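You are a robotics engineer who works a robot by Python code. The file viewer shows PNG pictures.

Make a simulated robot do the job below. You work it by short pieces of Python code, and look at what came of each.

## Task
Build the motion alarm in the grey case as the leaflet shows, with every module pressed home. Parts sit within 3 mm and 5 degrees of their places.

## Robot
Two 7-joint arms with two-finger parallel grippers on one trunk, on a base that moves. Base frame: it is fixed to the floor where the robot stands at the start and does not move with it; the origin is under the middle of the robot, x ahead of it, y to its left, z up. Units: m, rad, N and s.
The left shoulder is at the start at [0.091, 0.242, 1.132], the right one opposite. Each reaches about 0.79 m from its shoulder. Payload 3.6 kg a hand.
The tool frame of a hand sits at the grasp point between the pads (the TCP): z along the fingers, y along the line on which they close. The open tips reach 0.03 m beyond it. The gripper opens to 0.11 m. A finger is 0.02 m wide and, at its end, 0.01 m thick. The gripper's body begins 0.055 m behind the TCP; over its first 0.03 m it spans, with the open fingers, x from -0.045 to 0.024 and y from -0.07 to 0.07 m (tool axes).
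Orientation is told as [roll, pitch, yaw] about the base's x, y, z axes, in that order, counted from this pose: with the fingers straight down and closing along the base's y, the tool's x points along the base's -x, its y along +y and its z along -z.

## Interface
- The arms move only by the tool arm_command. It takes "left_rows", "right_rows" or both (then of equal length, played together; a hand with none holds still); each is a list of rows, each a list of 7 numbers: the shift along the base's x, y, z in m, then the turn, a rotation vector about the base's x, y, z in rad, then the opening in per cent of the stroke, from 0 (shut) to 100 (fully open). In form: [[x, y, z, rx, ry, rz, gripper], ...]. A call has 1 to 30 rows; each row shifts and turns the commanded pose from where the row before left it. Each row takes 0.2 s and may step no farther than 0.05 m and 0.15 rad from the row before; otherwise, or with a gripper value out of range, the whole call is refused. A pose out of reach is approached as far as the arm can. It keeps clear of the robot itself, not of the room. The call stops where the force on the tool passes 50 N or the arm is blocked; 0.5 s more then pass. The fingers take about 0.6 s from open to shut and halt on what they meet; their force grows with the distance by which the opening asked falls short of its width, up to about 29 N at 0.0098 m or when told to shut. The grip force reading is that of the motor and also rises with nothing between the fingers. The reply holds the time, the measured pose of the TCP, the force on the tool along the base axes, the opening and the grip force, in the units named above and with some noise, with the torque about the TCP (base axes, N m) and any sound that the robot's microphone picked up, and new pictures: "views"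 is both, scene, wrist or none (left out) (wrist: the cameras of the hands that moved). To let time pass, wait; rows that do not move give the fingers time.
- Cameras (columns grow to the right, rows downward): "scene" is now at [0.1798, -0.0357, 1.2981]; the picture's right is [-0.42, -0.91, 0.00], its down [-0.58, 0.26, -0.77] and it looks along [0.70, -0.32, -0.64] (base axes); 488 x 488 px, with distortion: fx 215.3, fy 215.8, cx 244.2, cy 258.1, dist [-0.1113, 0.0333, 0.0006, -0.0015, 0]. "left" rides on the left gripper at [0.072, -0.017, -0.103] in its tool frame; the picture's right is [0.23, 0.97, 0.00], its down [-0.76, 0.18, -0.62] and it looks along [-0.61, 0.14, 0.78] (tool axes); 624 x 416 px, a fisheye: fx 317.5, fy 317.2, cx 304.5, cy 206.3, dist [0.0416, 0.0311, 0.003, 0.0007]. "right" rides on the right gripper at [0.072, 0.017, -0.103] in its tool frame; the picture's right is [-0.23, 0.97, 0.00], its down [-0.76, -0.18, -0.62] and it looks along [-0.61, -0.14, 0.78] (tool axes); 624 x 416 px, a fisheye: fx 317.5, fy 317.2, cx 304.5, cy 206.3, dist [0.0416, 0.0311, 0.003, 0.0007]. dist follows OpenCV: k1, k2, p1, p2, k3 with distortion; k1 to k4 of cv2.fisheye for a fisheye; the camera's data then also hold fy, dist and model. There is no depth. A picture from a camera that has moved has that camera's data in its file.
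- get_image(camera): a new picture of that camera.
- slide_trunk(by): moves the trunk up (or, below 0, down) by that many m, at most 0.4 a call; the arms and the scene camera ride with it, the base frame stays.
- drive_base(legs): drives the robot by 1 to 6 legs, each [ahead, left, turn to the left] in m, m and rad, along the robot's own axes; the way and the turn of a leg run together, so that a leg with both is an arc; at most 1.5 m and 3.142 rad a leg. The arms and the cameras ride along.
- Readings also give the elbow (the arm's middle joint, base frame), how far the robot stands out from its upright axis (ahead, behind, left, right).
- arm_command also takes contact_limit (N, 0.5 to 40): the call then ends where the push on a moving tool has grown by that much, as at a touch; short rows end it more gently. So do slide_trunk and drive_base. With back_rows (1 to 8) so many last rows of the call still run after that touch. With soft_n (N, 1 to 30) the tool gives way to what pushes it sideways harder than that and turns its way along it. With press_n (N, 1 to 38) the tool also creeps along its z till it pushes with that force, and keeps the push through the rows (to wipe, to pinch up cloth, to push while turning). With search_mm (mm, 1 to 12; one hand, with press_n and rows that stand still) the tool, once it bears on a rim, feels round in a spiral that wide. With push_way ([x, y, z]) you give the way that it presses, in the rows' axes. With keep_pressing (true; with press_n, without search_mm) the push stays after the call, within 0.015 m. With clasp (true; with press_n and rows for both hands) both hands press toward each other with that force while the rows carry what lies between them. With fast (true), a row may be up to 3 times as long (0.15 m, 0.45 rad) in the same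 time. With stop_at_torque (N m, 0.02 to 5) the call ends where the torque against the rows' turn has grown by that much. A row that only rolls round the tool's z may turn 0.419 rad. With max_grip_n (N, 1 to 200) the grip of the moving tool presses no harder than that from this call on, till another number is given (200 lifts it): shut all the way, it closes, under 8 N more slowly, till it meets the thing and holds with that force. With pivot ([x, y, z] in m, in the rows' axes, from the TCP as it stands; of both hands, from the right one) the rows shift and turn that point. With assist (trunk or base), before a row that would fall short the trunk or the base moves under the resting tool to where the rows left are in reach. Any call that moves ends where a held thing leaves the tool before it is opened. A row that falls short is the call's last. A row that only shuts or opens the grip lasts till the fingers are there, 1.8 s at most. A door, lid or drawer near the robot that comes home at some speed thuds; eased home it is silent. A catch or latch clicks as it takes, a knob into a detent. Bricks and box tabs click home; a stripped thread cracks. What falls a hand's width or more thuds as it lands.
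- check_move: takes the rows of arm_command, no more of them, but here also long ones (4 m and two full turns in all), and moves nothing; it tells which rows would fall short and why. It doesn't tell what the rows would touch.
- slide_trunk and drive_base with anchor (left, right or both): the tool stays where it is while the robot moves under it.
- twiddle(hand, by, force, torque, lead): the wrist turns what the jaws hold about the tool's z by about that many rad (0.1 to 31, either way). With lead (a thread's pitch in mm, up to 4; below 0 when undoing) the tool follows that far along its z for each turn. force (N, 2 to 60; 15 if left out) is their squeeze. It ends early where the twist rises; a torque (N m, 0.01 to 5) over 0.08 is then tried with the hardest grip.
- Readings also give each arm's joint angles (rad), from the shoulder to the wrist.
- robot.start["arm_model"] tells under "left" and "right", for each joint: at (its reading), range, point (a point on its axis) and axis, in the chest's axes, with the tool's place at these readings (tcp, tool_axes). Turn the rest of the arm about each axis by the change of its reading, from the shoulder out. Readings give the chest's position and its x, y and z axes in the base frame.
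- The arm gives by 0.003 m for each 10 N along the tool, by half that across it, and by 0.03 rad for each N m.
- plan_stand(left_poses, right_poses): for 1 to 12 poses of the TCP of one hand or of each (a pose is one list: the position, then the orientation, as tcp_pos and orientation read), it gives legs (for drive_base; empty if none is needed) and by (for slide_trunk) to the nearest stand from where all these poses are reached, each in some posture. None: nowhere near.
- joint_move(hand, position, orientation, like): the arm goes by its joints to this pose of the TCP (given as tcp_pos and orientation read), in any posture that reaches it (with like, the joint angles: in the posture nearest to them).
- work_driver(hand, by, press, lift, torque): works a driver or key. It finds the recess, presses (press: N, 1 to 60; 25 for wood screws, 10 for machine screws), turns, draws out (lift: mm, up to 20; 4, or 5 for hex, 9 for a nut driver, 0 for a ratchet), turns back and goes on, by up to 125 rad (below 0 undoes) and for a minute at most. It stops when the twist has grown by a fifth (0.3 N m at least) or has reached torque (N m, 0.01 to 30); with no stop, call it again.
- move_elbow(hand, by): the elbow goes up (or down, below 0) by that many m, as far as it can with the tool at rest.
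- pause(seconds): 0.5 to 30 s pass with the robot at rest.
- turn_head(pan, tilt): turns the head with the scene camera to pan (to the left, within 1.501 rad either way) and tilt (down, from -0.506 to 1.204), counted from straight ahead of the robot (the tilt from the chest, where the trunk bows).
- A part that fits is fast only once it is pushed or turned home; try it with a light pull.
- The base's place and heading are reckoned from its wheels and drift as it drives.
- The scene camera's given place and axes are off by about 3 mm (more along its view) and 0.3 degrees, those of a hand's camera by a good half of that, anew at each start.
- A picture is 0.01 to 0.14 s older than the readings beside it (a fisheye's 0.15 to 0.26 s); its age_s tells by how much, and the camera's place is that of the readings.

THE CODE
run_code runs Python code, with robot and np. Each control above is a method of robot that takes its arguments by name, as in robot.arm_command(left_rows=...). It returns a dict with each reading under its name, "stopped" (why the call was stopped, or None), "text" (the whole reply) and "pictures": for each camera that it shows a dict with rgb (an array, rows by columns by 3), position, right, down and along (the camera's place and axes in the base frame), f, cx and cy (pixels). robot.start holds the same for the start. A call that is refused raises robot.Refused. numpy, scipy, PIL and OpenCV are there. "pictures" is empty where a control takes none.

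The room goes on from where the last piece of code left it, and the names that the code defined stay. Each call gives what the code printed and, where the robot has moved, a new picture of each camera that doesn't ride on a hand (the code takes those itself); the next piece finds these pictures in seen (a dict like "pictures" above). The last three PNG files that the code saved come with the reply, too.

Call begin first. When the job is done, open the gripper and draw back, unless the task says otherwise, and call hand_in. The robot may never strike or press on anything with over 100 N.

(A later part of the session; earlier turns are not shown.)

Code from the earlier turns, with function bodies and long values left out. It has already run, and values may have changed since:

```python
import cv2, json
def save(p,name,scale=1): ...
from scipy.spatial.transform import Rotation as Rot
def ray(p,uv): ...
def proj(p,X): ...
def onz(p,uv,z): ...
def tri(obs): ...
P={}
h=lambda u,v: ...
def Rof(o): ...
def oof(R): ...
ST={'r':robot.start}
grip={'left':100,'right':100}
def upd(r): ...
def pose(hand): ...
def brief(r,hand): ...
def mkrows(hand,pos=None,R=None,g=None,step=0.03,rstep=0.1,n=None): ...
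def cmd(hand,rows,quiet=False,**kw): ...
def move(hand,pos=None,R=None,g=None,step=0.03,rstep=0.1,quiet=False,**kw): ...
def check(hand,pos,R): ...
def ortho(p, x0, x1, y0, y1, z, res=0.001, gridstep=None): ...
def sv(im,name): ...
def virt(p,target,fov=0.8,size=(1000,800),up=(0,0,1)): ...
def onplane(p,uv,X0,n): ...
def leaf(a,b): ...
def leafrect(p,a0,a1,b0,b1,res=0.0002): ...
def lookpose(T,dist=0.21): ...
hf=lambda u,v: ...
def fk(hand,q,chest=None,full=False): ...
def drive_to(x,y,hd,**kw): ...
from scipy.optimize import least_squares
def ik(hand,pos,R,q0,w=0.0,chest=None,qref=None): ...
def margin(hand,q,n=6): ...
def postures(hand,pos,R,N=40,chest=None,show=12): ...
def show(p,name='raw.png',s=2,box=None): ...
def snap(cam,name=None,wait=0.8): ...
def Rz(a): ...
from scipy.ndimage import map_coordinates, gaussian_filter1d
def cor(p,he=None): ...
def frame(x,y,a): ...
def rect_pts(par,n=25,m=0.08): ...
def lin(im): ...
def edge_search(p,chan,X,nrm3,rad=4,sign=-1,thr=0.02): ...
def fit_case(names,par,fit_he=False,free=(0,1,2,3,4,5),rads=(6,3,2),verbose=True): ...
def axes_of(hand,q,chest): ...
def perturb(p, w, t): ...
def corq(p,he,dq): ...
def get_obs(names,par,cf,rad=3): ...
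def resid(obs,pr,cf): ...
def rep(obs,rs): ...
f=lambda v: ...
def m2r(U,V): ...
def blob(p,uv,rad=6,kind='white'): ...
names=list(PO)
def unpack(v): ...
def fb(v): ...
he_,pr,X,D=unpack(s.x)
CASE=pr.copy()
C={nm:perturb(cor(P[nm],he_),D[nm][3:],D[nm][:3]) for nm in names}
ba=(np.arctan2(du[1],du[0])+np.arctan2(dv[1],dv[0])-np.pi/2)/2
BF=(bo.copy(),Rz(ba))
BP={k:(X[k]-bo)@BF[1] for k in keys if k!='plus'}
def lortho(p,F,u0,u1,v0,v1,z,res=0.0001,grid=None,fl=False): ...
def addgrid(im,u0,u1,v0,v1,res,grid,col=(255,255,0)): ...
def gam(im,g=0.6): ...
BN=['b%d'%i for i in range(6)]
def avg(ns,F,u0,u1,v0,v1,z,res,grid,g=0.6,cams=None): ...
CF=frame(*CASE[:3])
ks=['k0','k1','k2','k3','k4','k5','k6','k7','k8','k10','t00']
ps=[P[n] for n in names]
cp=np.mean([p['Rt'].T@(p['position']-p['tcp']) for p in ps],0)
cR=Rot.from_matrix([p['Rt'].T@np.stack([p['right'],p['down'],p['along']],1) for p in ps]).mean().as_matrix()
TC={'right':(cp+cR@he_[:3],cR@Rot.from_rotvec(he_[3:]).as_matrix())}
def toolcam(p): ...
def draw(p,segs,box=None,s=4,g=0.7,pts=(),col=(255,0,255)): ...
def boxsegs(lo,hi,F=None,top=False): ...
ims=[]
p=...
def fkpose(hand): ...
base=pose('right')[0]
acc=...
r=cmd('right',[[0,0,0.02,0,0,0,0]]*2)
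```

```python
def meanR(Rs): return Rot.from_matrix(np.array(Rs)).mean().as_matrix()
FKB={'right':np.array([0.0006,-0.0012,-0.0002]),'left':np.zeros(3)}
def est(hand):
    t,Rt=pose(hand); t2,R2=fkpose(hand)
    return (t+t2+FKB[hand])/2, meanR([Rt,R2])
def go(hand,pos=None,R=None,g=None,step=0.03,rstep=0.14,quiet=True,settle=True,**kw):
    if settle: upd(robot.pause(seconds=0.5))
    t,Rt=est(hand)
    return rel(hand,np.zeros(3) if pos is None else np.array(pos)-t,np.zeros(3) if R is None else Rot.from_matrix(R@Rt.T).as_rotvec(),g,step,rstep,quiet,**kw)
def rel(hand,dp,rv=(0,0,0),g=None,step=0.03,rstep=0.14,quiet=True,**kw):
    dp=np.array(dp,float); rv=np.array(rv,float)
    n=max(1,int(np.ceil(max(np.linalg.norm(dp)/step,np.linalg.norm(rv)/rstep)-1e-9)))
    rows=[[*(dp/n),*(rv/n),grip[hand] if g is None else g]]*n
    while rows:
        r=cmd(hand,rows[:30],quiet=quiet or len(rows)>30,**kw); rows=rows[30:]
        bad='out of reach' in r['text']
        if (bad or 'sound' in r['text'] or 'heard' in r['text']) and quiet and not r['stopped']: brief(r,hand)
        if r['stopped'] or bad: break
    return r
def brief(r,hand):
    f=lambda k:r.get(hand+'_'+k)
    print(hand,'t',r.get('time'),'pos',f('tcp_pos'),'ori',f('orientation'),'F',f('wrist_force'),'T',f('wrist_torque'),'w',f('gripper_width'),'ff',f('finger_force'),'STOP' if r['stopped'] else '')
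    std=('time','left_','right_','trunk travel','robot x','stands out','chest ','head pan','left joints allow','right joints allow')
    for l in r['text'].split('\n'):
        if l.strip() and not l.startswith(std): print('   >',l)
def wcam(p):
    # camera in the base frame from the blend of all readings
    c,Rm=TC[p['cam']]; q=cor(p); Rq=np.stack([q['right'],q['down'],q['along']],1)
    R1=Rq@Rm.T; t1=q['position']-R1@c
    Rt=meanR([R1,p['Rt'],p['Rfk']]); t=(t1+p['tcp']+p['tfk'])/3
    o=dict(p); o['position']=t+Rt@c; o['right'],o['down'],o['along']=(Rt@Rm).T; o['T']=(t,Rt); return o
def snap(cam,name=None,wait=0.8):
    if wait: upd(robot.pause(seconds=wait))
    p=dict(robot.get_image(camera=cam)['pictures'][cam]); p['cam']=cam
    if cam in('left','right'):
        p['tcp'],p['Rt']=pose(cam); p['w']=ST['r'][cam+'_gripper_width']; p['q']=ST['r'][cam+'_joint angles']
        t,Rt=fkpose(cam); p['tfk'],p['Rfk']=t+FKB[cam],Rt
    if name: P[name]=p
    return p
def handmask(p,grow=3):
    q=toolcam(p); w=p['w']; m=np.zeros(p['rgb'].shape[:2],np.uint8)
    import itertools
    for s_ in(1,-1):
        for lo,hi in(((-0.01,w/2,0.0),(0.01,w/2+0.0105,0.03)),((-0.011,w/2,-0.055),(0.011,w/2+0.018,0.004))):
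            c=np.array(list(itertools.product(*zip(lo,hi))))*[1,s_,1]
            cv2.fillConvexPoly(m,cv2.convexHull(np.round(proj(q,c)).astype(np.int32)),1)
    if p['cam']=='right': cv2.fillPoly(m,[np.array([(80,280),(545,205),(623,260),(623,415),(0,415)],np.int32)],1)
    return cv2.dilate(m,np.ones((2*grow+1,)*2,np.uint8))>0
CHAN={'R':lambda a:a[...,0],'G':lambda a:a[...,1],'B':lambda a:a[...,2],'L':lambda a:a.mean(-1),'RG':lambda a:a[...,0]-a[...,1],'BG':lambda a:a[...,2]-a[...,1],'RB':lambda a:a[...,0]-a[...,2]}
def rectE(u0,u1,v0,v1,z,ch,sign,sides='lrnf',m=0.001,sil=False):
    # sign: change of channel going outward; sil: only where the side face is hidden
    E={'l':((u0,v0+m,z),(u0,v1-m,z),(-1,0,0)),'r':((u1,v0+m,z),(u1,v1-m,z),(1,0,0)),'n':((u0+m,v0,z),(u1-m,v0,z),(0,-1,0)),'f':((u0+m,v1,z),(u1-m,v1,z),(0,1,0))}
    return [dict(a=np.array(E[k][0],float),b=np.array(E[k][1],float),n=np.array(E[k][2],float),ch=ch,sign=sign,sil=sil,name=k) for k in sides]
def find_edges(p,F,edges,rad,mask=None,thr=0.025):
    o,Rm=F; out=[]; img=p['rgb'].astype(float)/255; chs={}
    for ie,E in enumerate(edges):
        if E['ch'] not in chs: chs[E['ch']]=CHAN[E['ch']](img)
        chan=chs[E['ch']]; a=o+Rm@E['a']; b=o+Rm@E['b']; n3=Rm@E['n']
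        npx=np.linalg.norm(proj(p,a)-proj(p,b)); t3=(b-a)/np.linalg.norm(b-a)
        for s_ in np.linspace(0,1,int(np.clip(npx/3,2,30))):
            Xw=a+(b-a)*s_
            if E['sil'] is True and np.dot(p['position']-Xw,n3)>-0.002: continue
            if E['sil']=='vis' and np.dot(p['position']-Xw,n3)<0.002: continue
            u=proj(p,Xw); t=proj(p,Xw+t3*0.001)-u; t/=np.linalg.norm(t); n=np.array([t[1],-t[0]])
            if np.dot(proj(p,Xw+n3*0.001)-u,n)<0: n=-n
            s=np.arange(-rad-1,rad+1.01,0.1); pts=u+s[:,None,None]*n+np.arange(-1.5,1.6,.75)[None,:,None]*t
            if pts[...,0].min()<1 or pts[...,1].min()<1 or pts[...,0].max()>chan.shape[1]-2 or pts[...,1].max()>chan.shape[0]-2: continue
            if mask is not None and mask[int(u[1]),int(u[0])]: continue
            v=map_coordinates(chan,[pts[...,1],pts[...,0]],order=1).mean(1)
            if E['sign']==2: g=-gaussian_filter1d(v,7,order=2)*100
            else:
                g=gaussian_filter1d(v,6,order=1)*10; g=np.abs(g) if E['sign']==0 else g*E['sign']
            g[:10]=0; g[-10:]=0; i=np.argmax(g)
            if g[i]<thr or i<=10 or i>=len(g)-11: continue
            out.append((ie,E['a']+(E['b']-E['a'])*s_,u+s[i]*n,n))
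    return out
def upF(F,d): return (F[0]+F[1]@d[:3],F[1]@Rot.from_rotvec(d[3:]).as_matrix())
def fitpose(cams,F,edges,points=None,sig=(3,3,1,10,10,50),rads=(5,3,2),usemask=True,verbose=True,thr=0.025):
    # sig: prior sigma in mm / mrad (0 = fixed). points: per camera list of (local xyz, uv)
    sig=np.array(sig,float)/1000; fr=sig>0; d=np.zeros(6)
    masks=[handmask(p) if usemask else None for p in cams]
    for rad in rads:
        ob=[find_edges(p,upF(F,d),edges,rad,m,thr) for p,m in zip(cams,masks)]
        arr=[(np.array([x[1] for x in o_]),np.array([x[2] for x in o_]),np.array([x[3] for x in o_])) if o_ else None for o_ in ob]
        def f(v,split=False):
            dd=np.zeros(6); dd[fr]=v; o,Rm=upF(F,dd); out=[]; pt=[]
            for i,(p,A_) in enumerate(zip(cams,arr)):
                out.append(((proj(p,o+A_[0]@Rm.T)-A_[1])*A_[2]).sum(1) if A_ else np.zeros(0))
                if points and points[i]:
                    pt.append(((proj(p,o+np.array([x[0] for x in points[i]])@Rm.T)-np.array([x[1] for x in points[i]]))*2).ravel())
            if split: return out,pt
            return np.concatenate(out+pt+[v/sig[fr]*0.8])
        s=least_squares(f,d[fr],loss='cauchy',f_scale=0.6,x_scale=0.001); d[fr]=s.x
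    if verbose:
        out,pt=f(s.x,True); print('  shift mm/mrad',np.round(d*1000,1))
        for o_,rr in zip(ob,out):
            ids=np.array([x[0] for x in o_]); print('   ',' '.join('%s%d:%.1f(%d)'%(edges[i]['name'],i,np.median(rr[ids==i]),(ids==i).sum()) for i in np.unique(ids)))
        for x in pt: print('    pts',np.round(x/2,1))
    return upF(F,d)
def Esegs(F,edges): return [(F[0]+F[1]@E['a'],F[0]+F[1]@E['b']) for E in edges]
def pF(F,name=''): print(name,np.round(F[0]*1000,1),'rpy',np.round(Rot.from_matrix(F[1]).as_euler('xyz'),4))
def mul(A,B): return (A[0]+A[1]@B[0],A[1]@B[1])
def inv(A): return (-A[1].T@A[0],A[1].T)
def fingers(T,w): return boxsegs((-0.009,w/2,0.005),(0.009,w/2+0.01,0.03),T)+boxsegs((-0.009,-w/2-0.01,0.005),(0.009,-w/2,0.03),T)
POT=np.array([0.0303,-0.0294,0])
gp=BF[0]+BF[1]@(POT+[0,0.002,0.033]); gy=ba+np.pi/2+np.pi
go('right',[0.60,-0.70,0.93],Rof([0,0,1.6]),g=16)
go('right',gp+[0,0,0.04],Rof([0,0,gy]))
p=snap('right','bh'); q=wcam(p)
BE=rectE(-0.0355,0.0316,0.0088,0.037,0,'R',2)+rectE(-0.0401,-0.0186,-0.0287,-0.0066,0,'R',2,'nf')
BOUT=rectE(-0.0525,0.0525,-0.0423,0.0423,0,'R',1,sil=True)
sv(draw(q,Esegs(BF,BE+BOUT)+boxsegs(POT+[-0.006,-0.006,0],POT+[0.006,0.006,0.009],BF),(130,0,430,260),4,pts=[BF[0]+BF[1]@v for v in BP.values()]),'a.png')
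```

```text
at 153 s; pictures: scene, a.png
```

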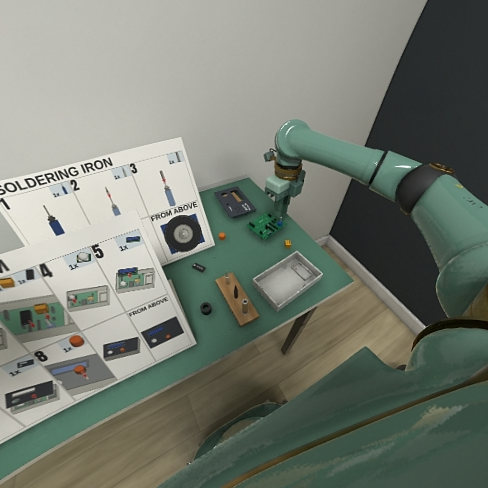

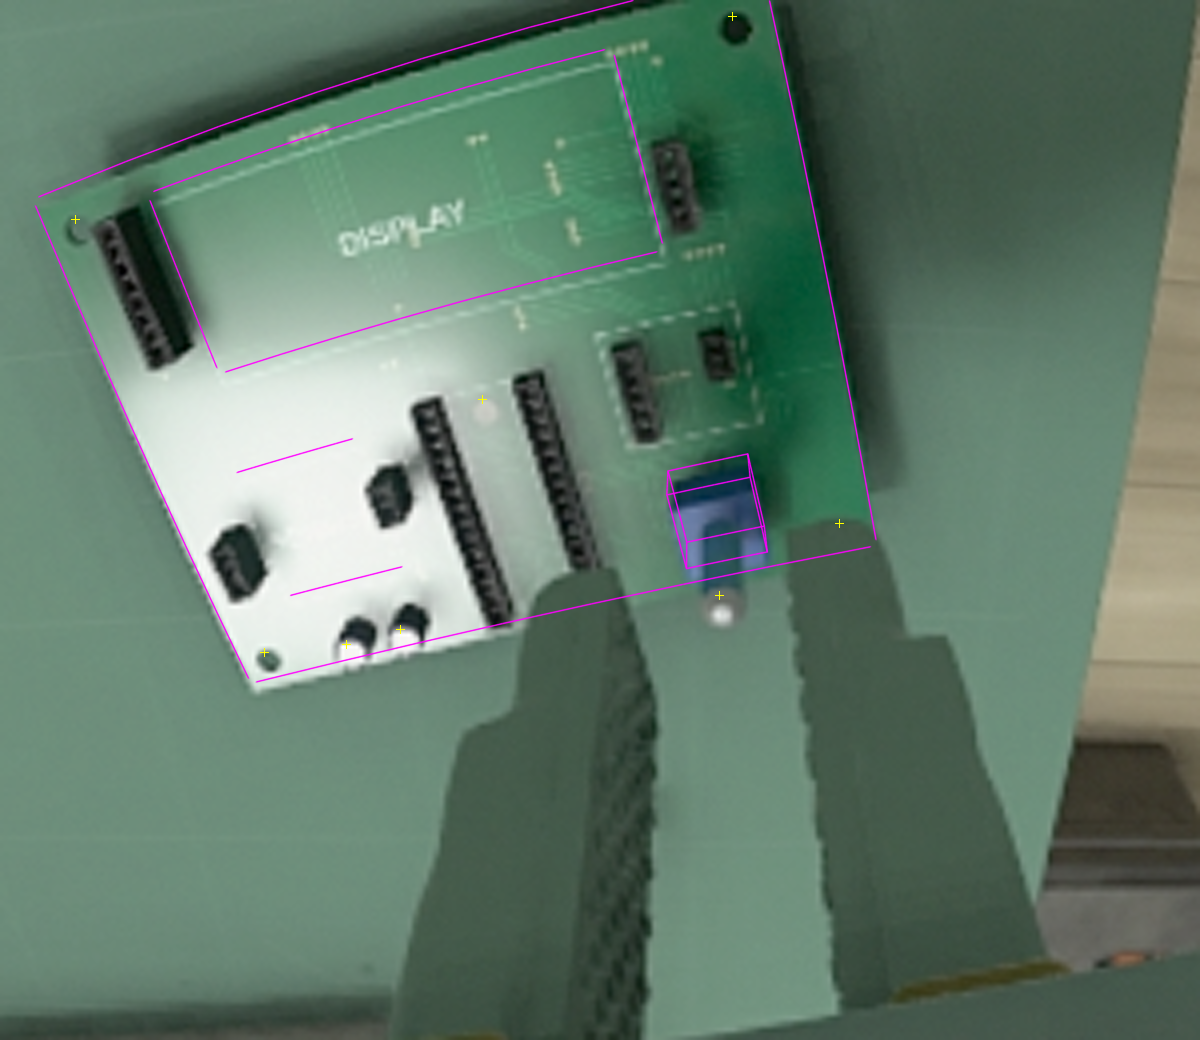

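```python
def cmpread(p):
    c,Rm=TC[p['cam']]; q=cor(p); Rq=np.stack([q['right'],q['down'],q['along']],1); R1=Rq@Rm.T; t1=q['position']-R1@c
    print('cam',t1,oof(R1),'\ntcp',p['tcp'],oof(p['Rt']),'\nfk ',p['tfk'],oof(p['Rfk']))
cmpread(p)
STR=dict(chipL=(-6.6,-20.55,4.0,37.1,4.2),chipR=(8.64,-20.55,4.0,37.1,4.2),rel5=(23.1,-8.05,4.0,14.3,4.2),rel2=(35.2,-5.0,4.0,6.6,4.2),d8=(-39.2,26.5,4.0,21.9,8.5),d4=(35.2,19.5,4.0,11.7,8.5),s3=(-42.8,-17.6,4.0,9.2,8.5),s2=(-15.6,-13.6,4.0,6.6,8.5))
def stripE(keys):
    E=[]
    for k in keys:
        u,v,a,b,z=np.array(STR[k])/1000
        e1=rectE(u-a/2,u+a/2,v-b/2,v+b/2,z,'G',1,m=0.0008,sil=True)+rectE(u-a/2,u+a/2,v-b/2,v+b/2,0,'G',1,m=0.0008,sil='vis')
        for x in e1: x['name']=k+x['name']
        E+=e1
    return E
SE=stripE(STR)
F1=fitpose([q],BF,SE+BE[:4],sig=(3,3,1,3,3,20),rads=(4,2,1.5))
sv(draw(q,Esegs(F1,BE+BOUT+SE)+boxsegs(POT+[-0.006,-0.006,0],POT+[0.006,0.006,0.009],F1),(130,0,430,260),4,pts=[F1[0]+F1[1]@v for v in BP.values()]),'a.png')
F2=fitpose([C[n] for n in BN],BF,SE+BE[:4],sig=(3,3,1,3,3,20),rads=(2,1.5))
```

```text
cam [ 0.6134 -0.7535  0.888 ] [ 0.0036  0.0055 -3.0852] 
tcp [ 0.6125 -0.7536  0.8871] [ 0.003  0.006 -3.087] 
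fk  [ 0.6119 -0.7559  0.8881] [ 0.0047  0.0056 -3.0889]
  shift mm/mrad [-0.  -1.8  0.1  0.4  1.6  1.7]
    chipLl0:-0.1(18) chipLn2:0.2(2) chipLr5:0.1(17) chipLf7:-0.1(2) chipRl8:0.2(13) chipRr13:-0.2(14) chipRf15:-0.2(2) rel5l16:0.3(7) rel5n18:0.3(2) rel5r21:-0.6(6) rel5f23:-0.1(2) rel2l24:0.4(2) rel2n26:-0.3(2) rel2r29:0.3(2) rel2f31:0.3(2) d8l32:-0.1(12) d8n34:0.7(2) d8r37:0.2(9) d8f39:-0.8(2) d4l40:0.5(6) d4n42:0.3(2) d4r45:1.2(4) d4f47:-0.4(2) s3l48:0.1(3) s3n50:0.6(2) s3r53:0.3(3) s3f55:-0.1(2) s2l56:0.1(2) s2n58:0.4(2) s2r61:0.3(2) s2f63:-0.1(2) l64:0.1(3) r65:0.2(16) n66:0.0(25) f67:0.1(30)
  shift mm/mrad [-0.  -0.1 -0.2 -0.   2.5  0.7]
    chipLr1:-0.3(19) chipLf3:-0.2(2) chipLl4:0.3(19) chipLn6:-0.3(2) chipRr9:-0.1(19) chipRf11:-0.3(2) chipRl12:-0.4(19) chipRn14:-0.4(2) rel5r17:-0.5(6) rel5f19:0.3(2) rel5l20:0.4(6) rel5n22:-0.2(2) rel2r25:-0.2(2) rel2f27:0.1(2) rel2l28:0.6(2) rel2n30:-0.0(2) d8l32:-0.2(9) d8f35:-0.1(2) d8r37:-0.2(7) d8n38:0.5(2) d4r41:-0.3(4) d4f43:-0.1(2) d4l44:-0.4(4) d4n46:0.3(2) s3l48:-0.1(4) s3f51:-0.3(2) s3r53:-0.2(4) s3n54:0.2(2) s2l56:-0.4(2) s2f59:-0.2(2) s2n62:-0.0(2) l64:0.2(5) r65:0.2(10) n66:-0.2(30) f67:0.4(24)
    chipLr1:-0.3(18) chipLn2:-0.2(2) chipLf3:-0.5(2) chipLl4:0.2(18) chipRr9:0.0(18) chipRn10:-0.1(2) chipRf11:-0.5(2) chipRl12:-0.4(18) rel5r17:-0.3(6) rel5f19:-0.8(2) rel5l20:-0.7(6) rel5n22:-0.9(2) rel2r25:-0.3(2) rel2f27:-0.2(2) rel2l28:0.4(2) rel2n30:0.1(2) d8l32:-0.2(10) d8f35:-0.6(2) d8r37:-0.2(7) d8n38:0.7(2) d4r41:-0.2(5) d4f43:-0.4(2) d4l44:-1.2(4) d4n46:0.5(2) s3l48:-0.2(4) s3f51:0.3(2) s3r53:-0.1(4) s3n54:0.6(2) s2l56:-0.3(2) s2f59:0.3(2) s2n62:0.4(2) l64:0.2(8) r65:0.2(12) n66:0.0(30) f67:0.1(29)
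    chipLr1:0.1(18) chipLn2:-0.3(2) chipLf3:-0.5(2) chipLl4:-0.3(18) chipRr9:0.4(17) chipRn10:-0.4(2) chipRf11:-0.0(2) chipRl12:-0.5(18) rel5r17:0.1(6) rel5n18:-0.5(2) rel5f19:-0.2(1) rel5l20:-0.1(6) rel2r25:-0.4(2) rel2f27:0.2(2) rel2l28:0.2(2) d8r33:0.5(11) d8f35:-0.6(2) d8l36:-0.2(11) d8n38:0.8(2) d4r41:-0.2(4) d4f43:0.1(2) d4l44:0.1(4) d4n46:0.5(2) s3r49:-0.5(3) s3n50:0.4(2) s3l52:-0.6(4) s3f55:0.7(2) s2r57:1.0(2) s2n58:0.6(2) s2l60:-0.7(2) s2f63:-0.0(2) l64:0.3(7) r65:0.4(6) n66:-0.1(28) f67:0.2(29)
    chipLl0:-0.2(18) chipLn2:-0.3(2) chipLf3:-0.2(2) chipLr5:0.2(18) chipRl8:-0.2(19) chipRn10:-0.4(2) chipRf11:-0.2(2) chipRr13:0.1(19) rel5l16:0.3(7) rel5n18:-0.0(2) rel5f19:-0.4(2) rel5r21:-0.1(7) rel2l24:0.3(2) rel2f27:0.0(2) rel2r29:-0.2(2) rel2n30:0.2(2) d8l32:0.0(9) d8f35:-0.7(2) d8r37:-0.0(9) d8n38:0.9(2) d4l40:0.2(5) d4f43:-0.5(2) d4r45:-0.4(5) d4n46:0.7(2) s3l48:-0.1(3) s3n50:0.4(2) s3r53:0.3(3) s3f55:-0.2(2) s2l56:-0.0(2) s2n58:0.6(2) s2r61:0.5(2) l64:-0.2(4) r65:0.4(9) n66:0.2(30) f67:-0.2(29)
    chipLl0:0.2(15) chipLn2:-0.1(2) chipLr5:-0.3(12) chipLf7:-0.0(2) chipRl8:0.1(15) chipRn10:-0.1(2) chipRr13:1.2(10) chipRf15:0.0(2) rel5r17:1.0(5) rel5n18:0.4(2) rel5l20:0.4(5) rel5f23:-0.1(2) rel2r25:-0.7(2) rel2n26:0.3(2) rel2l28:0.5(2) rel2f31:0.1(2) d8l32:-0.2(10) d8n34:0.5(2) d8r37:0.3(10) d8f39:-0.1(2) d4r41:1.0(2) d4n42:-0.7(2) d4l44:0.2(5) d4f47:-0.2(2) s3l48:0.2(3) s3n50:0.4(2) s3r53:0.3(3) s3f55:0.2(2) s2l56:0.2(2) s2n58:0.3(2) s2r61:0.3(2) s2f63:0.2(2) l64:-1.1(3) r65:0.5(13) n66:-0.2(27) f67:0.5(29)
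    chipLl0:0.1(18) chipLf3:-0.5(2) chipLr5:-0.5(19) chipRl8:0.2(20) chipRf11:0.1(2) chipRr13:-0.4(12) rel5l16:-0.9(7) rel5f19:-0.8(2) rel5r21:-0.2(6) rel5n22:-0.0(2) rel2r25:-1.0(2) rel2f27:-0.3(2) rel2l28:1.0(2) rel2n30:0.2(2) d8l32:0.0(9) d8f35:0.6(2) d8r37:-0.6(8) d8n38:0.8(2) d4r41:-0.3(4) d4f43:-0.9(2) d4l44:0.8(5) d4n46:0.9(2) s3l48:0.0(4) s3f51:-0.2(2) s3r53:-0.1(3) s3n54:0.2(2) s2l56:-0.1(2) s2f59:-0.1(2) s2n62:0.6(2) l64:0.3(4) r65:0.3(11) n66:0.2(30) f67:-0.1(27)
at 153 s; pictures: a.png
```

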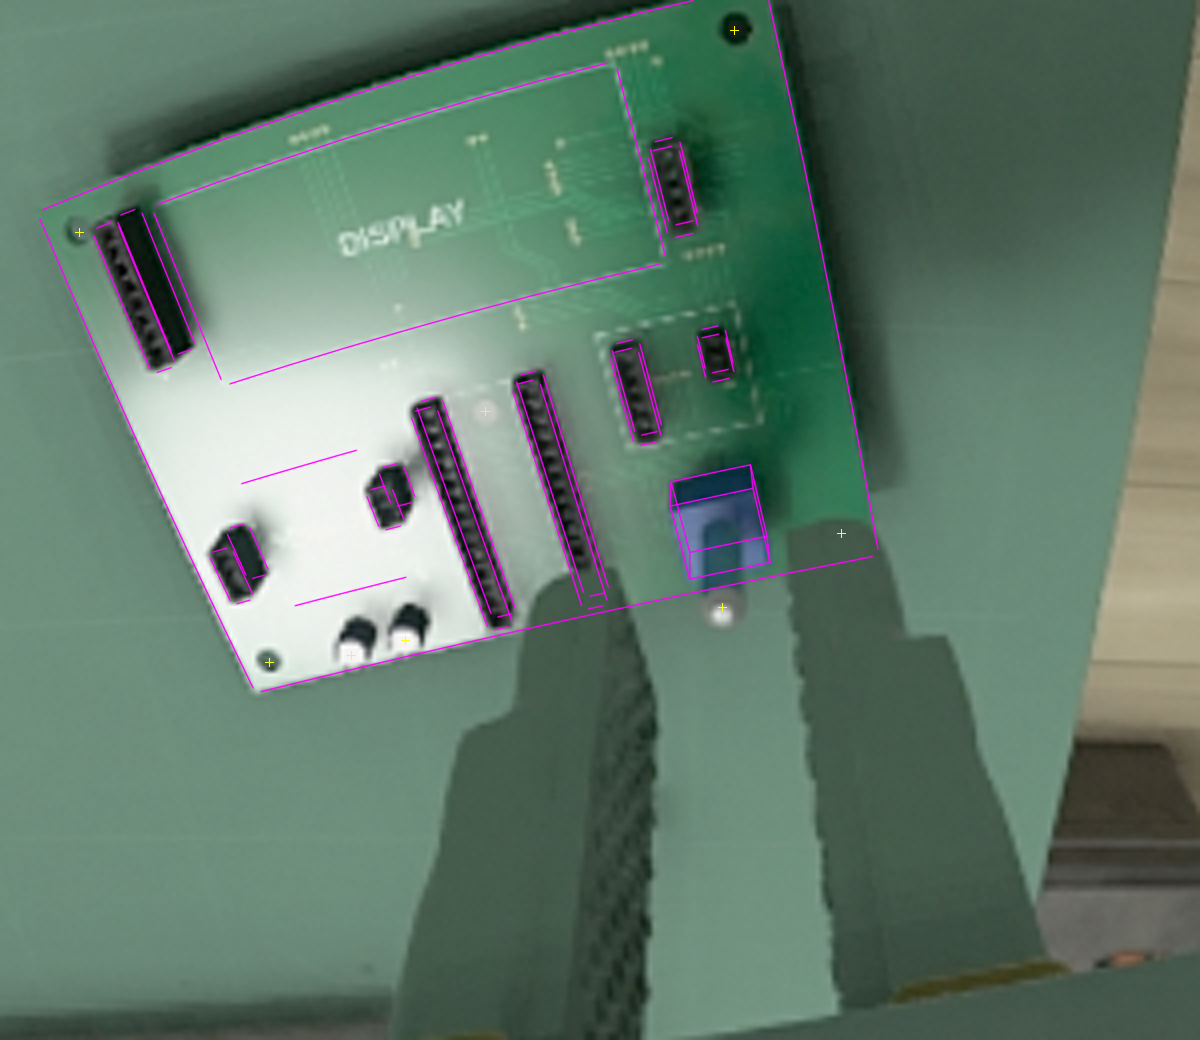

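```python
def yawof(F): return np.arctan2(F[1][1,0],F[1][0,0])
def servo(q,pos,R,hand='right',**kw):
    t,Rt=q['T']; dp=np.array(pos)-t; rv=Rot.from_matrix(R@Rt.T).as_rotvec()
    print('  servo',np.round(dp*1000,1),np.round(rv*1000,1)); return rel(hand,dp,rv,**kw)
gp=F1[0]+F1[1]@(POT+[0,0.002,0.033]); Rg=Rof([0,0,yawof(F1)+1.5*np.pi])
servo(q,gp+[0,0,0.012],Rg,step=0.01)
q=wcam(snap('right','bh2'))
F1=fitpose([q],F1,SE+BE[:4],sig=(3,3,1,3,3,20),rads=(4,2,1.5),verbose=False); pF(F1)
gp=F1[0]+F1[1]@(POT+[0,0.002,0.033]); Rg=Rof([0,0,yawof(F1)+1.5*np.pi])
r=servo(q,gp,Rg,step=0.002,contact_limit=4,quiet=False)
q=wcam(snap('right','bh3'))
F1=fitpose([q],F1,SE+BE[:4],sig=(3,3,1,3,3,20),rads=(4,2,1.5),verbose=False); pF(F1)
print('tool in board',np.round(mul(inv(F1),q['T'])[0]*1000,1))
sv(draw(q,Esegs(F1,BE+BOUT)+boxsegs(POT+[-0.006,-0.006,0],POT+[0.006,0.006,0.009],F1),(100,0,420,260),4,pts=[F1[0]+F1[1]@v for v in BP.values()]),'a.png')
```

```text
servo [ -4.    0.1 -27.9] [3.5 5.9 2.9]
 [ 634.5 -721.9  815.5] rpy [ 0.0008  0.0029 -1.5121]
  servo [ -0.2   0.5 -11.7] [-2.8 -2.   3.4]
right t 156.6 pos [0.6083, -0.7541, 0.8485] ori [-0.003, -0.002, -3.085] F [-0.7, -0.6, 3.5] T [0.04, 0.03, 0.0] w 0.0179 ff 0.0 
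 [ 634.1 -722.4  814.8] rpy [ 0.0012  0.0029 -1.5128]
tool in board [ 30.3 -27.7  34.8]
at 157 s; pictures: scene, a.png
```

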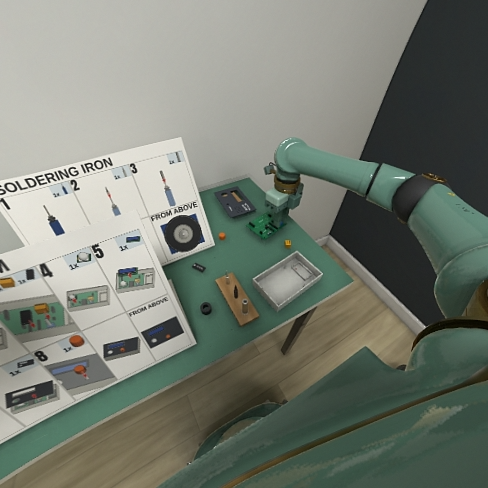

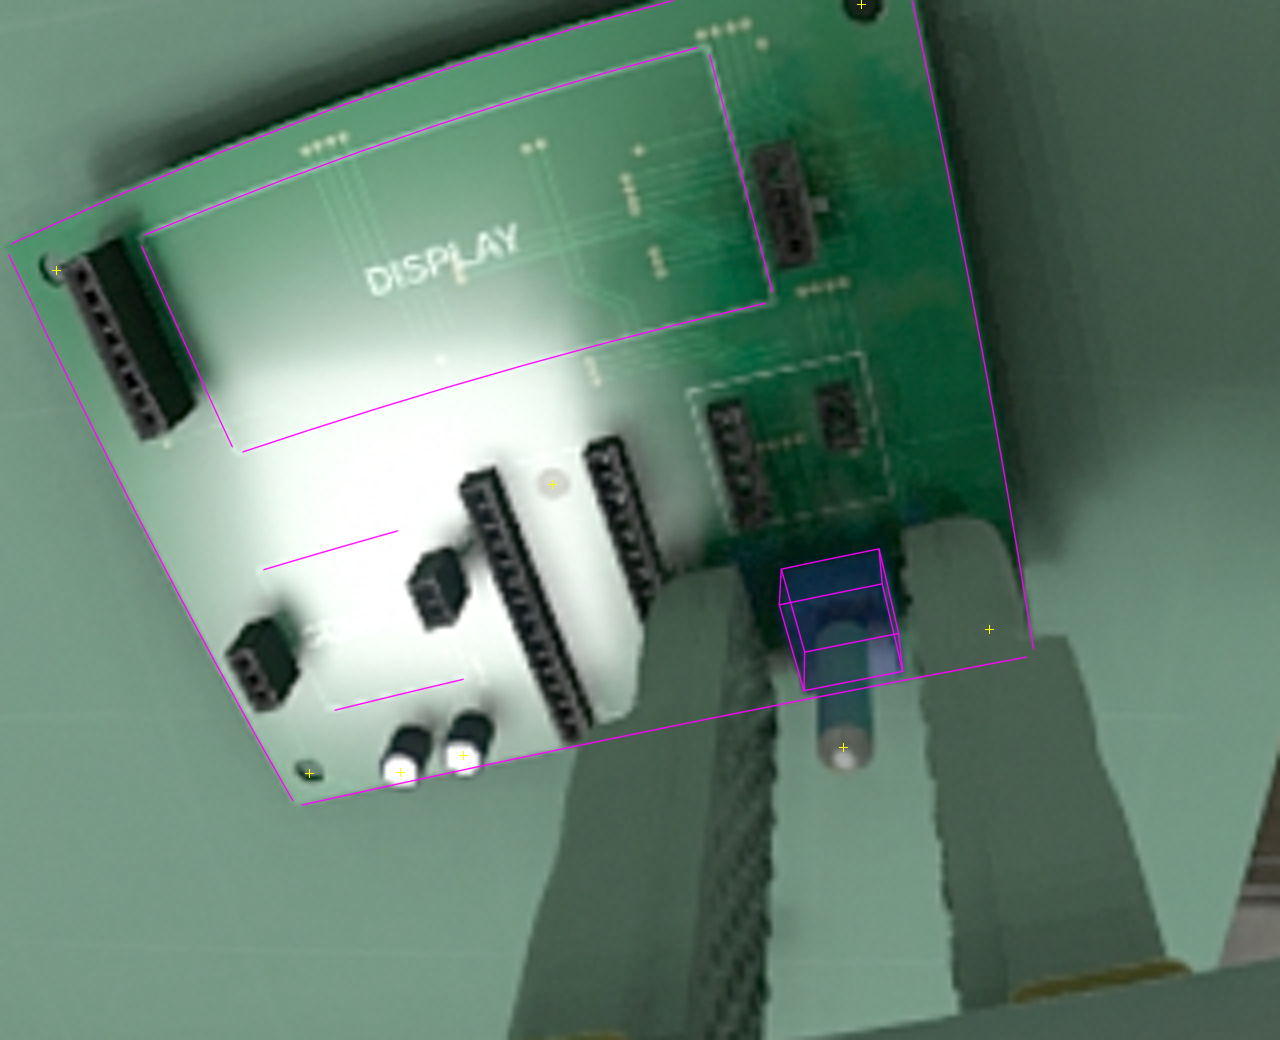

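```python
r=upd(robot.pause(seconds=0.8)); brief(r,'right')
rel('right',[0,0,0.003])
r=cmd('right',[[0,0,0,0,0,0,13.2]])
r=upd(robot.pause(seconds=0.8)); brief(r,'right')
r=rel('right',[0,0,-0.0038],step=0.001,contact_limit=3,quiet=False)
r=upd(robot.pause(seconds=0.8)); brief(r,'right')
q=wcam(snap('right','bh3'))
F1=fitpose([q],F1,SE+BE[:4],sig=(3,3,1,3,3,20),rads=(4,2,1.5),verbose=False); pF(F1)
print('tool in board',np.round(mul(inv(F1),q['T'])[0]*1000,1))
```

```text
right t 158.2 pos [0.6085, -0.7541, 0.8484] ori [-0.005, -0.002, -3.085] F [-0.4, -1.0, 2.9] T [0.07, 0.04, 0.02] w 0.0179 ff 0.0 
right t 159.4 pos [0.6086, -0.7535, 0.8521] ori [0.001, -0.007, -3.08] F [0.0, -0.4, 0.0] T [-0.02, -0.03, -0.01] w 0.0148 ff 0.1 
right t 160.2 pos [0.6087, -0.7534, 0.8521] ori [0.001, -0.007, -3.08] F [-0.3, -0.1, -0.5] T [-0.01, 0.0, -0.02] w 0.0148 ff 0.1 
right t 161.2 pos [0.6088, -0.7529, 0.8478] ori [0.001, -0.009, -3.08] F [0.0, -0.5, 0.2] T [-0.02, 0.02, -0.02] w 0.0148 ff 0.2 
right t 162.0 pos [0.6089, -0.7529, 0.848] ori [0.001, -0.007, -3.08] F [1.2, 0.1, -0.3] T [0.0, -0.02, 0.03] w 0.0148 ff 0.0 
 [ 634.4 -721.9  815.1] rpy [ 0.0018  0.0039 -1.5144]
tool in board [ 29.9 -27.   33.1]
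at 163 s; pictures: scene
```

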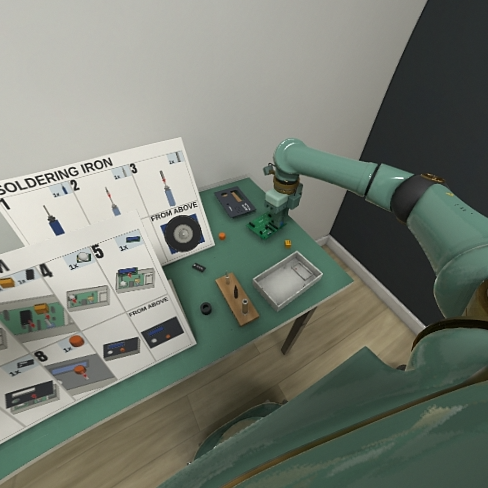

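```python
r=cmd('right',[[0,0,0,0,0,0,0]],max_grip_n=200)
r=rel('right',[0,0,0.01],step=0.003,quiet=False)
r=rel('right',[0,0,0.05],step=0.015,quiet=False)
p=snap('right','bl'); qt=toolcam(p)
G0=mul(inv(q['T']),F1)
GB=fitpose([qt],G0,SE+BE[:4],sig=(3,3,2,30,30,30),rads=(4,2,1.5),verbose=False)
pF(G0,'before'); pF(GB,'held')
sv(draw(qt,Esegs(GB,BE+BOUT),(100,0,420,260),4,pts=[GB[0]+GB[1]@v for v in BP.values()]),'a.png')
```

```text
right t 163.4 pos [0.6084, -0.7524, 0.8478] ori [0.006, -0.002, -3.079] F [0.2, -1.5, 1.2] T [0.01, -0.02, -0.02] w 0.0108 ff 29.4 
right t 164.7 pos [0.608, -0.7535, 0.8556] ori [0.007, 0.0, -3.08] F [-0.7, -1.4, -0.5] T [0.01, -0.01, 0.02] w 0.0108 ff 28.8 
right t 165.9 pos [0.6082, -0.7536, 0.9081] ori [0.007, 0.0, -3.08] F [0.9, 0.7, 0.1] T [-0.03, 0.02, 0.0] w 0.0108 ff 28.9 
before [ 27.5 -29.9  32.7] rpy [-3.1332 -0.0043  1.5764]
held [ 27.4 -30.6  32.5] rpy [-3.1355 -0.0089  1.576 ]
at 167 s; pictures: scene, a.png
```

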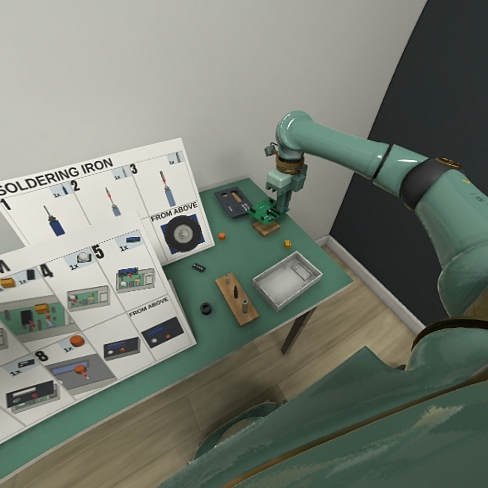

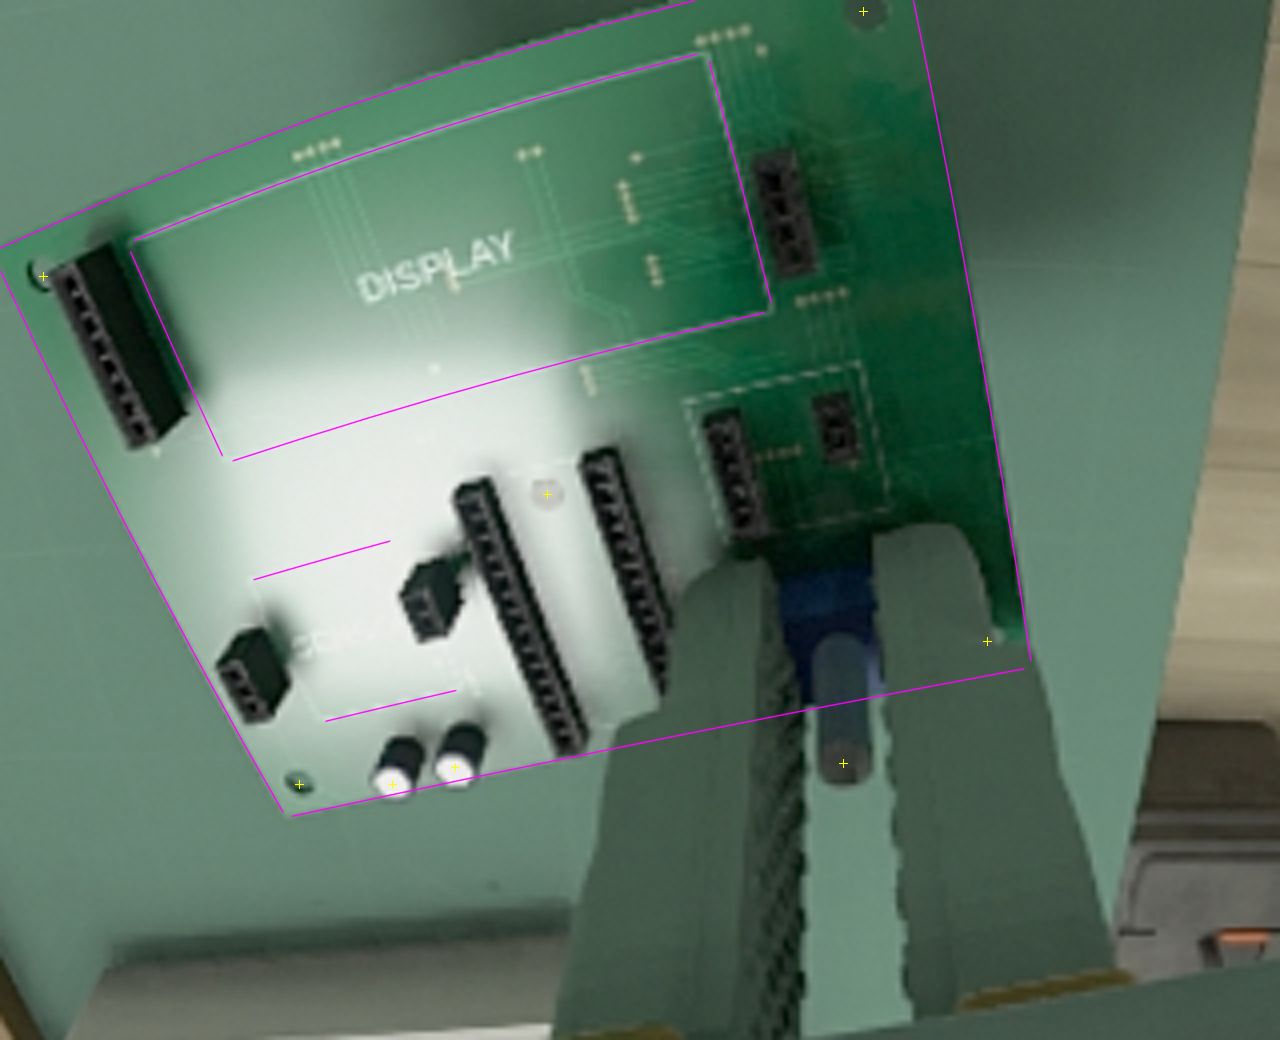

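```python
CF=(np.array([CASE[0],CASE[1],0.8]),Rz(CASE[2]))
ZR=CASE[5]-0.8
CE=rectE(-CASE[3]/2,CASE[3]/2,-CASE[4]/2,CASE[4]/2,ZR,'R',-1,m=0.005,sil=True)
CEin=rectE(-0.0755,0.0755,-0.0454,0.0454,ZR,'R',1,m=0.005)
Fk=fitpose([C[n] for n in ['k0','k3','k4','k6','k9','k10']],CF,CE+CEin,sig=(1,1,1,0,0,10),rads=(2,1.5),usemask=True)
def tool_for(Fobj,G): return mul(Fobj,inv(G))
def btarget(CF,z): return mul(CF,(np.array([-0.020,0,z]),np.eye(3)))
T=tool_for(btarget(CF,0.075),GB); print(T[0],oof(T[1]))
go('right',T[0],T[1],step=0.02)
T=tool_for(btarget(CF,0.042),GB); go('right',T[0],T[1],step=0.01)
p=snap('right','bc1'); q=wcam(p)
GB=fitpose([toolcam(p)],GB,SE+BE[:4],sig=(3,3,1,10,10,30),rads=(3,2,1.5),verbose=False); pF(GB)
CF1=fitpose([q],CF,CE+CEin,sig=(3,3,0.7,2,2,20),rads=(4,2,1.5))
sv(draw(q,Esegs(CF1,CE+CEin)+Esegs(mul(q['T'],GB),BOUT),(70,0,560,280),3),'a.png')
```

```text
shift mm/mrad [-0.1 -0.  -0.2  0.   0.   0.4]
    l0:-0.0(16) r1:-0.2(30) f3:-0.1(30) l4:-0.2(22) r5:0.2(30) n6:-0.0(30) f7:0.4(30)
    r1:-0.2(30) n2:-0.0(30) f3:-0.0(30) l4:0.3(30) r5:0.6(29) n6:-0.1(30) f7:0.1(30)
    l0:-0.4(14) r1:-0.1(30) n2:-0.1(30) f3:-0.1(30) l4:-0.6(15) r5:0.2(30) n6:-0.1(30) f7:0.1(30)
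    l0:-0.1(30) n2:-0.0(30) f3:-0.1(30) l4:0.3(29) r5:0.0(30) n6:-0.0(30) f7:0.0(30)
    l0:-0.0(27) r1:-0.2(28) n2:-0.1(30) l4:-0.0(25) r5:0.2(26) n6:0.3(30) f7:-0.2(30)
    l0:-0.1(30) r1:-0.1(30) n2:-0.0(30) f3:-0.1(30) l4:0.1(30) r5:0.0(30) n6:-0.2(30) f7:0.0(30)
[ 0.4232 -0.633   0.9079] [ 0.0088 -0.0062  3.0964]
 [ 27.3 -30.7  32.6] rpy [-3.1349 -0.0055  1.5737]
  shift mm/mrad [ 0.2 -0.3  1.5  0.7 -0.1 -0.4]
    l0:1.3(1) r1:-0.1(25) n2:-0.3(7) l4:0.0(17) r5:0.2(26) n6:0.4(11) f7:0.0(11)
at 172 s; pictures: scene, a.png
```

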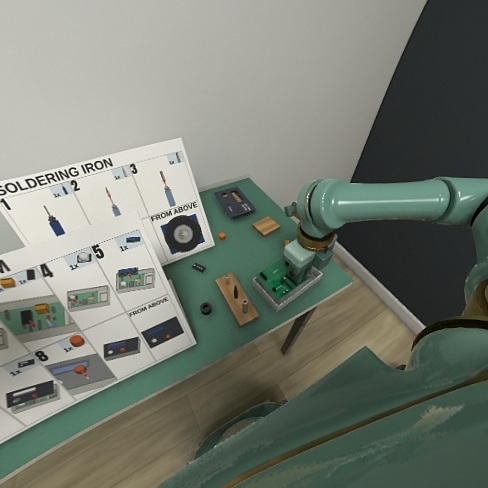

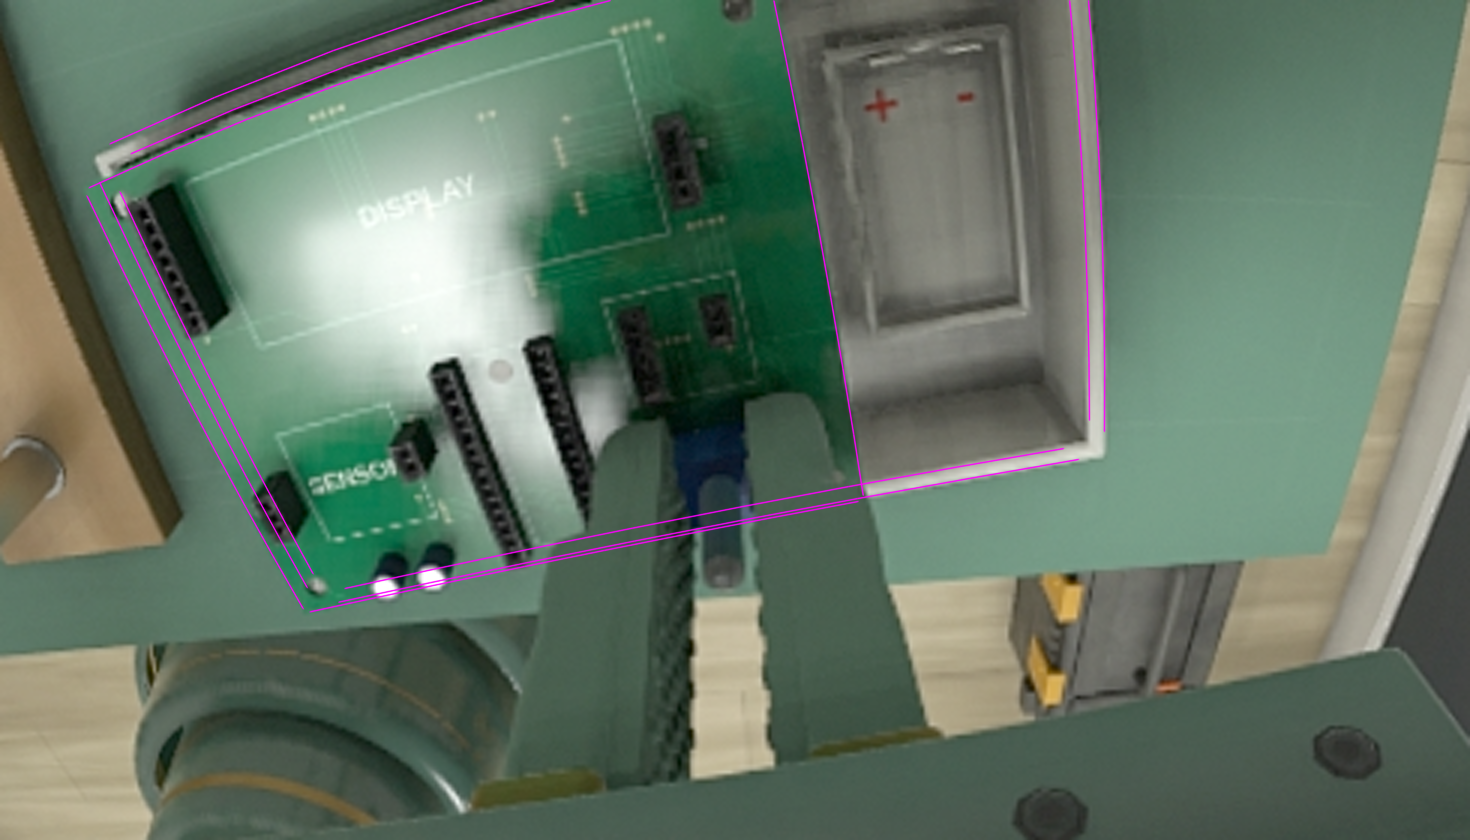

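```python
Fb=mul(q['T'],GB); pF(mul(inv(CF1),Fb),'board in case')
T=tool_for(btarget((CF1[0],CF[1]),0.018),GB)
r=servo(q,T[0],T[1],step=0.003,contact_limit=3,quiet=False)
p=snap('right','bc2'); q=wcam(p)
GB=fitpose([toolcam(p)],GB,SE+BE[:4],sig=(3,3,1,5,5,30),rads=(3,2,1.5),verbose=False); pF(GB)
CF1=fitpose([q],CF,CE+CEin,sig=(3,3,0.7,2,2,20),rads=(4,2,1.5))
Fb=mul(q['T'],GB); pF(mul(inv(CF1),Fb),'board in case')
pins=[CF1[0]+CF1[1]@np.array([u,v,0.0115]) for u in(-0.0674,0.0274) for v in(-0.0373,0.0373)]
sv(draw(q,Esegs(CF1,CE+CEin)+Esegs(Fb,BOUT),(70,0,560,280),3,pts=pins),'a.png')
```

```text
board in case [-20.7   1.2  41.2] rpy [-0.0023  0.0015  0.0008]
  servo [ -1.3  -0.6 -23.2] [-1.5 -1.5 -0.4]
right t 174.4 pos [0.4212, -0.6339, 0.852] ori [0.01, -0.003, 3.095] F [-0.1, 0.7, -1.0] T [0.01, 0.0, -0.03] w 0.0108 ff 29.2 
 [ 27.3 -30.8  32.7] rpy [-3.1354 -0.0055  1.5734]
  shift mm/mrad [ 0.8 -1.2  0.3  4.8  0.2 -0.8]
    l0:-0.4(30) r1:-0.1(25) n2:-0.2(16) f3:-0.2(13) l4:0.5(30) r5:0.1(26) n6:0.9(14) f7:0.1(15)
board in case [-19.7   0.4  18.8] rpy [-0.0021 -0.0037  0.0022]
at 175 s; pictures: scene, a.png
```

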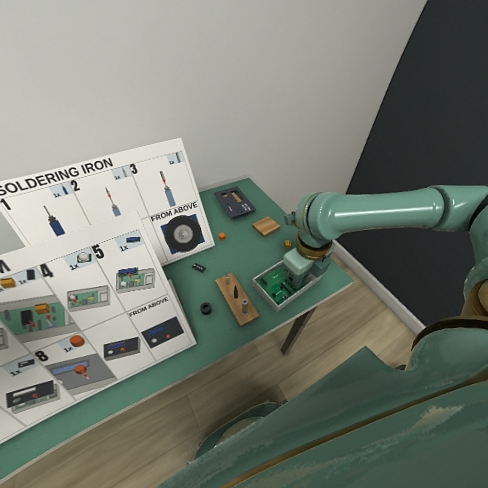

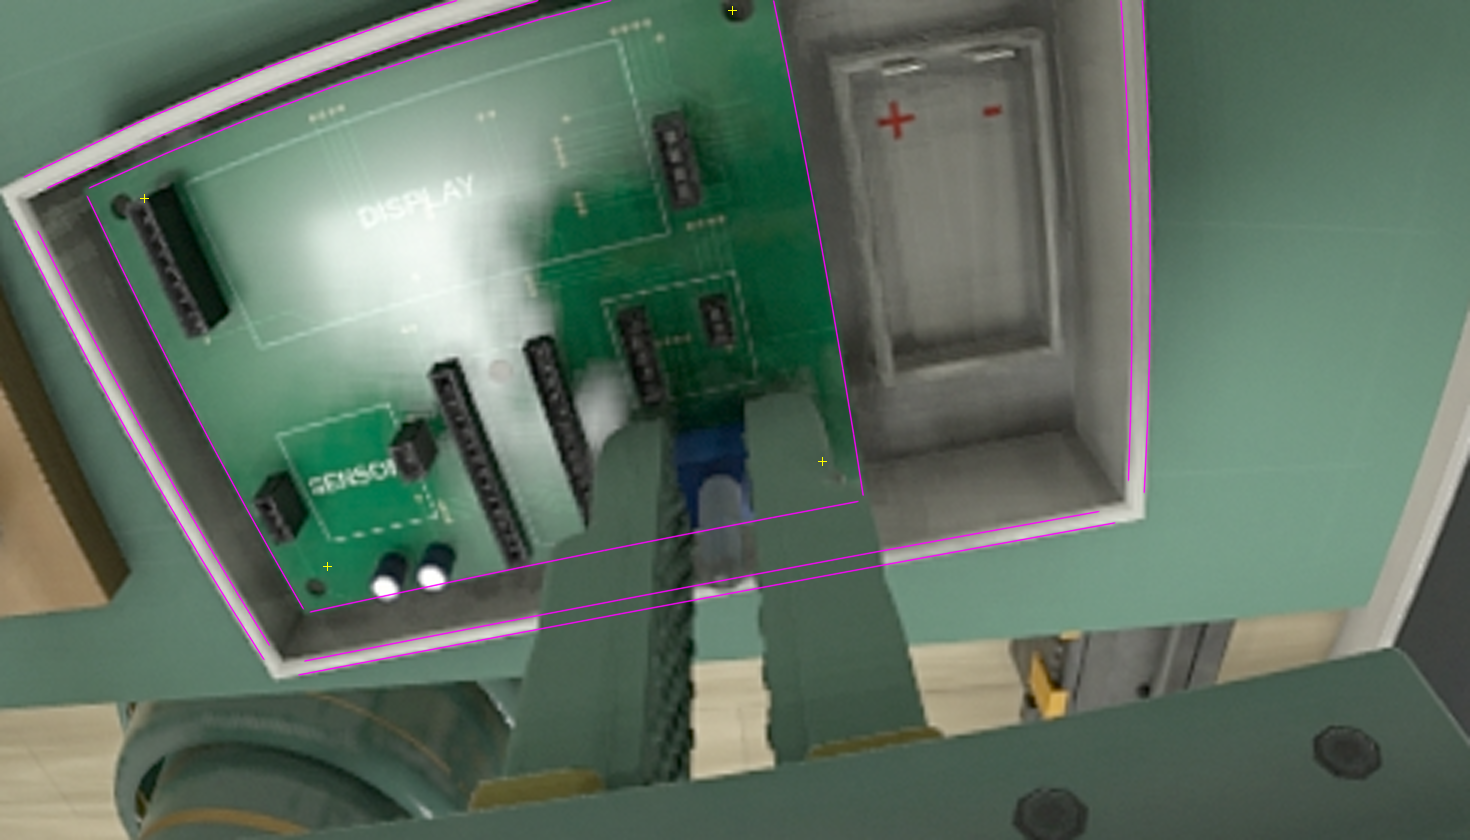

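```python
rel('right',CF1[1]@np.array([-0.0003,-0.0004,0]))
r=rel('right',[0,0,-0.014],step=0.0007,contact_limit=4,quiet=False)
def bcheck(name):
    global q,GB,CF1,Fb
    p=snap('right',name); q=wcam(p); brief(ST['r'],'right')
    GB=fitpose([toolcam(p)],GB,SE+BE[:4],sig=(3,3,1,10,10,30),rads=(3,2,1.5),verbose=False); pF(GB)
    CF1=fitpose([q],CF,CE+CEin,sig=(3,3,0.7,2,2,20),rads=(4,2,1.5))
    Fb=mul(q['T'],GB); pF(mul(inv(CF1),Fb),'board in case'); pF(Fb,'board')
    sv(draw(q,[],(70,0,560,280),3),'a.png')
bcheck('bc3')
```

```text
right t 178.5 pos [0.4218, -0.6323, 0.8466] ori [0.01, -0.005, 3.097] F [-0.4, 0.1, -0.3] T [0.02, 0.0, -0.05] w 0.0108 ff 29.1 STOP
   > stopped in row 12 (right hand): the force on the tool changed by as much as was asked; the commanded pose now lies on the row's line, as far along as the tool got
right t 179.3 pos [0.4218, -0.6323, 0.8466] ori [0.01, -0.005, 3.095] F [0.0, -0.1, -0.4] T [-0.03, 0.0, 0.0] w 0.0108 ff 29.1 
 [ 27.2 -30.8  32.8] rpy [-3.136  -0.0051  1.5721]
  shift mm/mrad [ 0.  -0.9  1.3  8.1 -0.4  2.5]
    l0:-0.1(30) r1:-0.1(25) n2:-0.1(16) f3:-0.2(13) l4:0.5(30) r5:0.1(25) n6:0.8(15) f7:0.2(15)
board in case [-20.2  -0.1  12.4] rpy [-0.0052 -0.0041  0.0005]
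board [ 450.6 -603.7  813.7] rpy [ 0.0028 -0.0045 -1.6182]
at 179 s; pictures: scene, a.png
```

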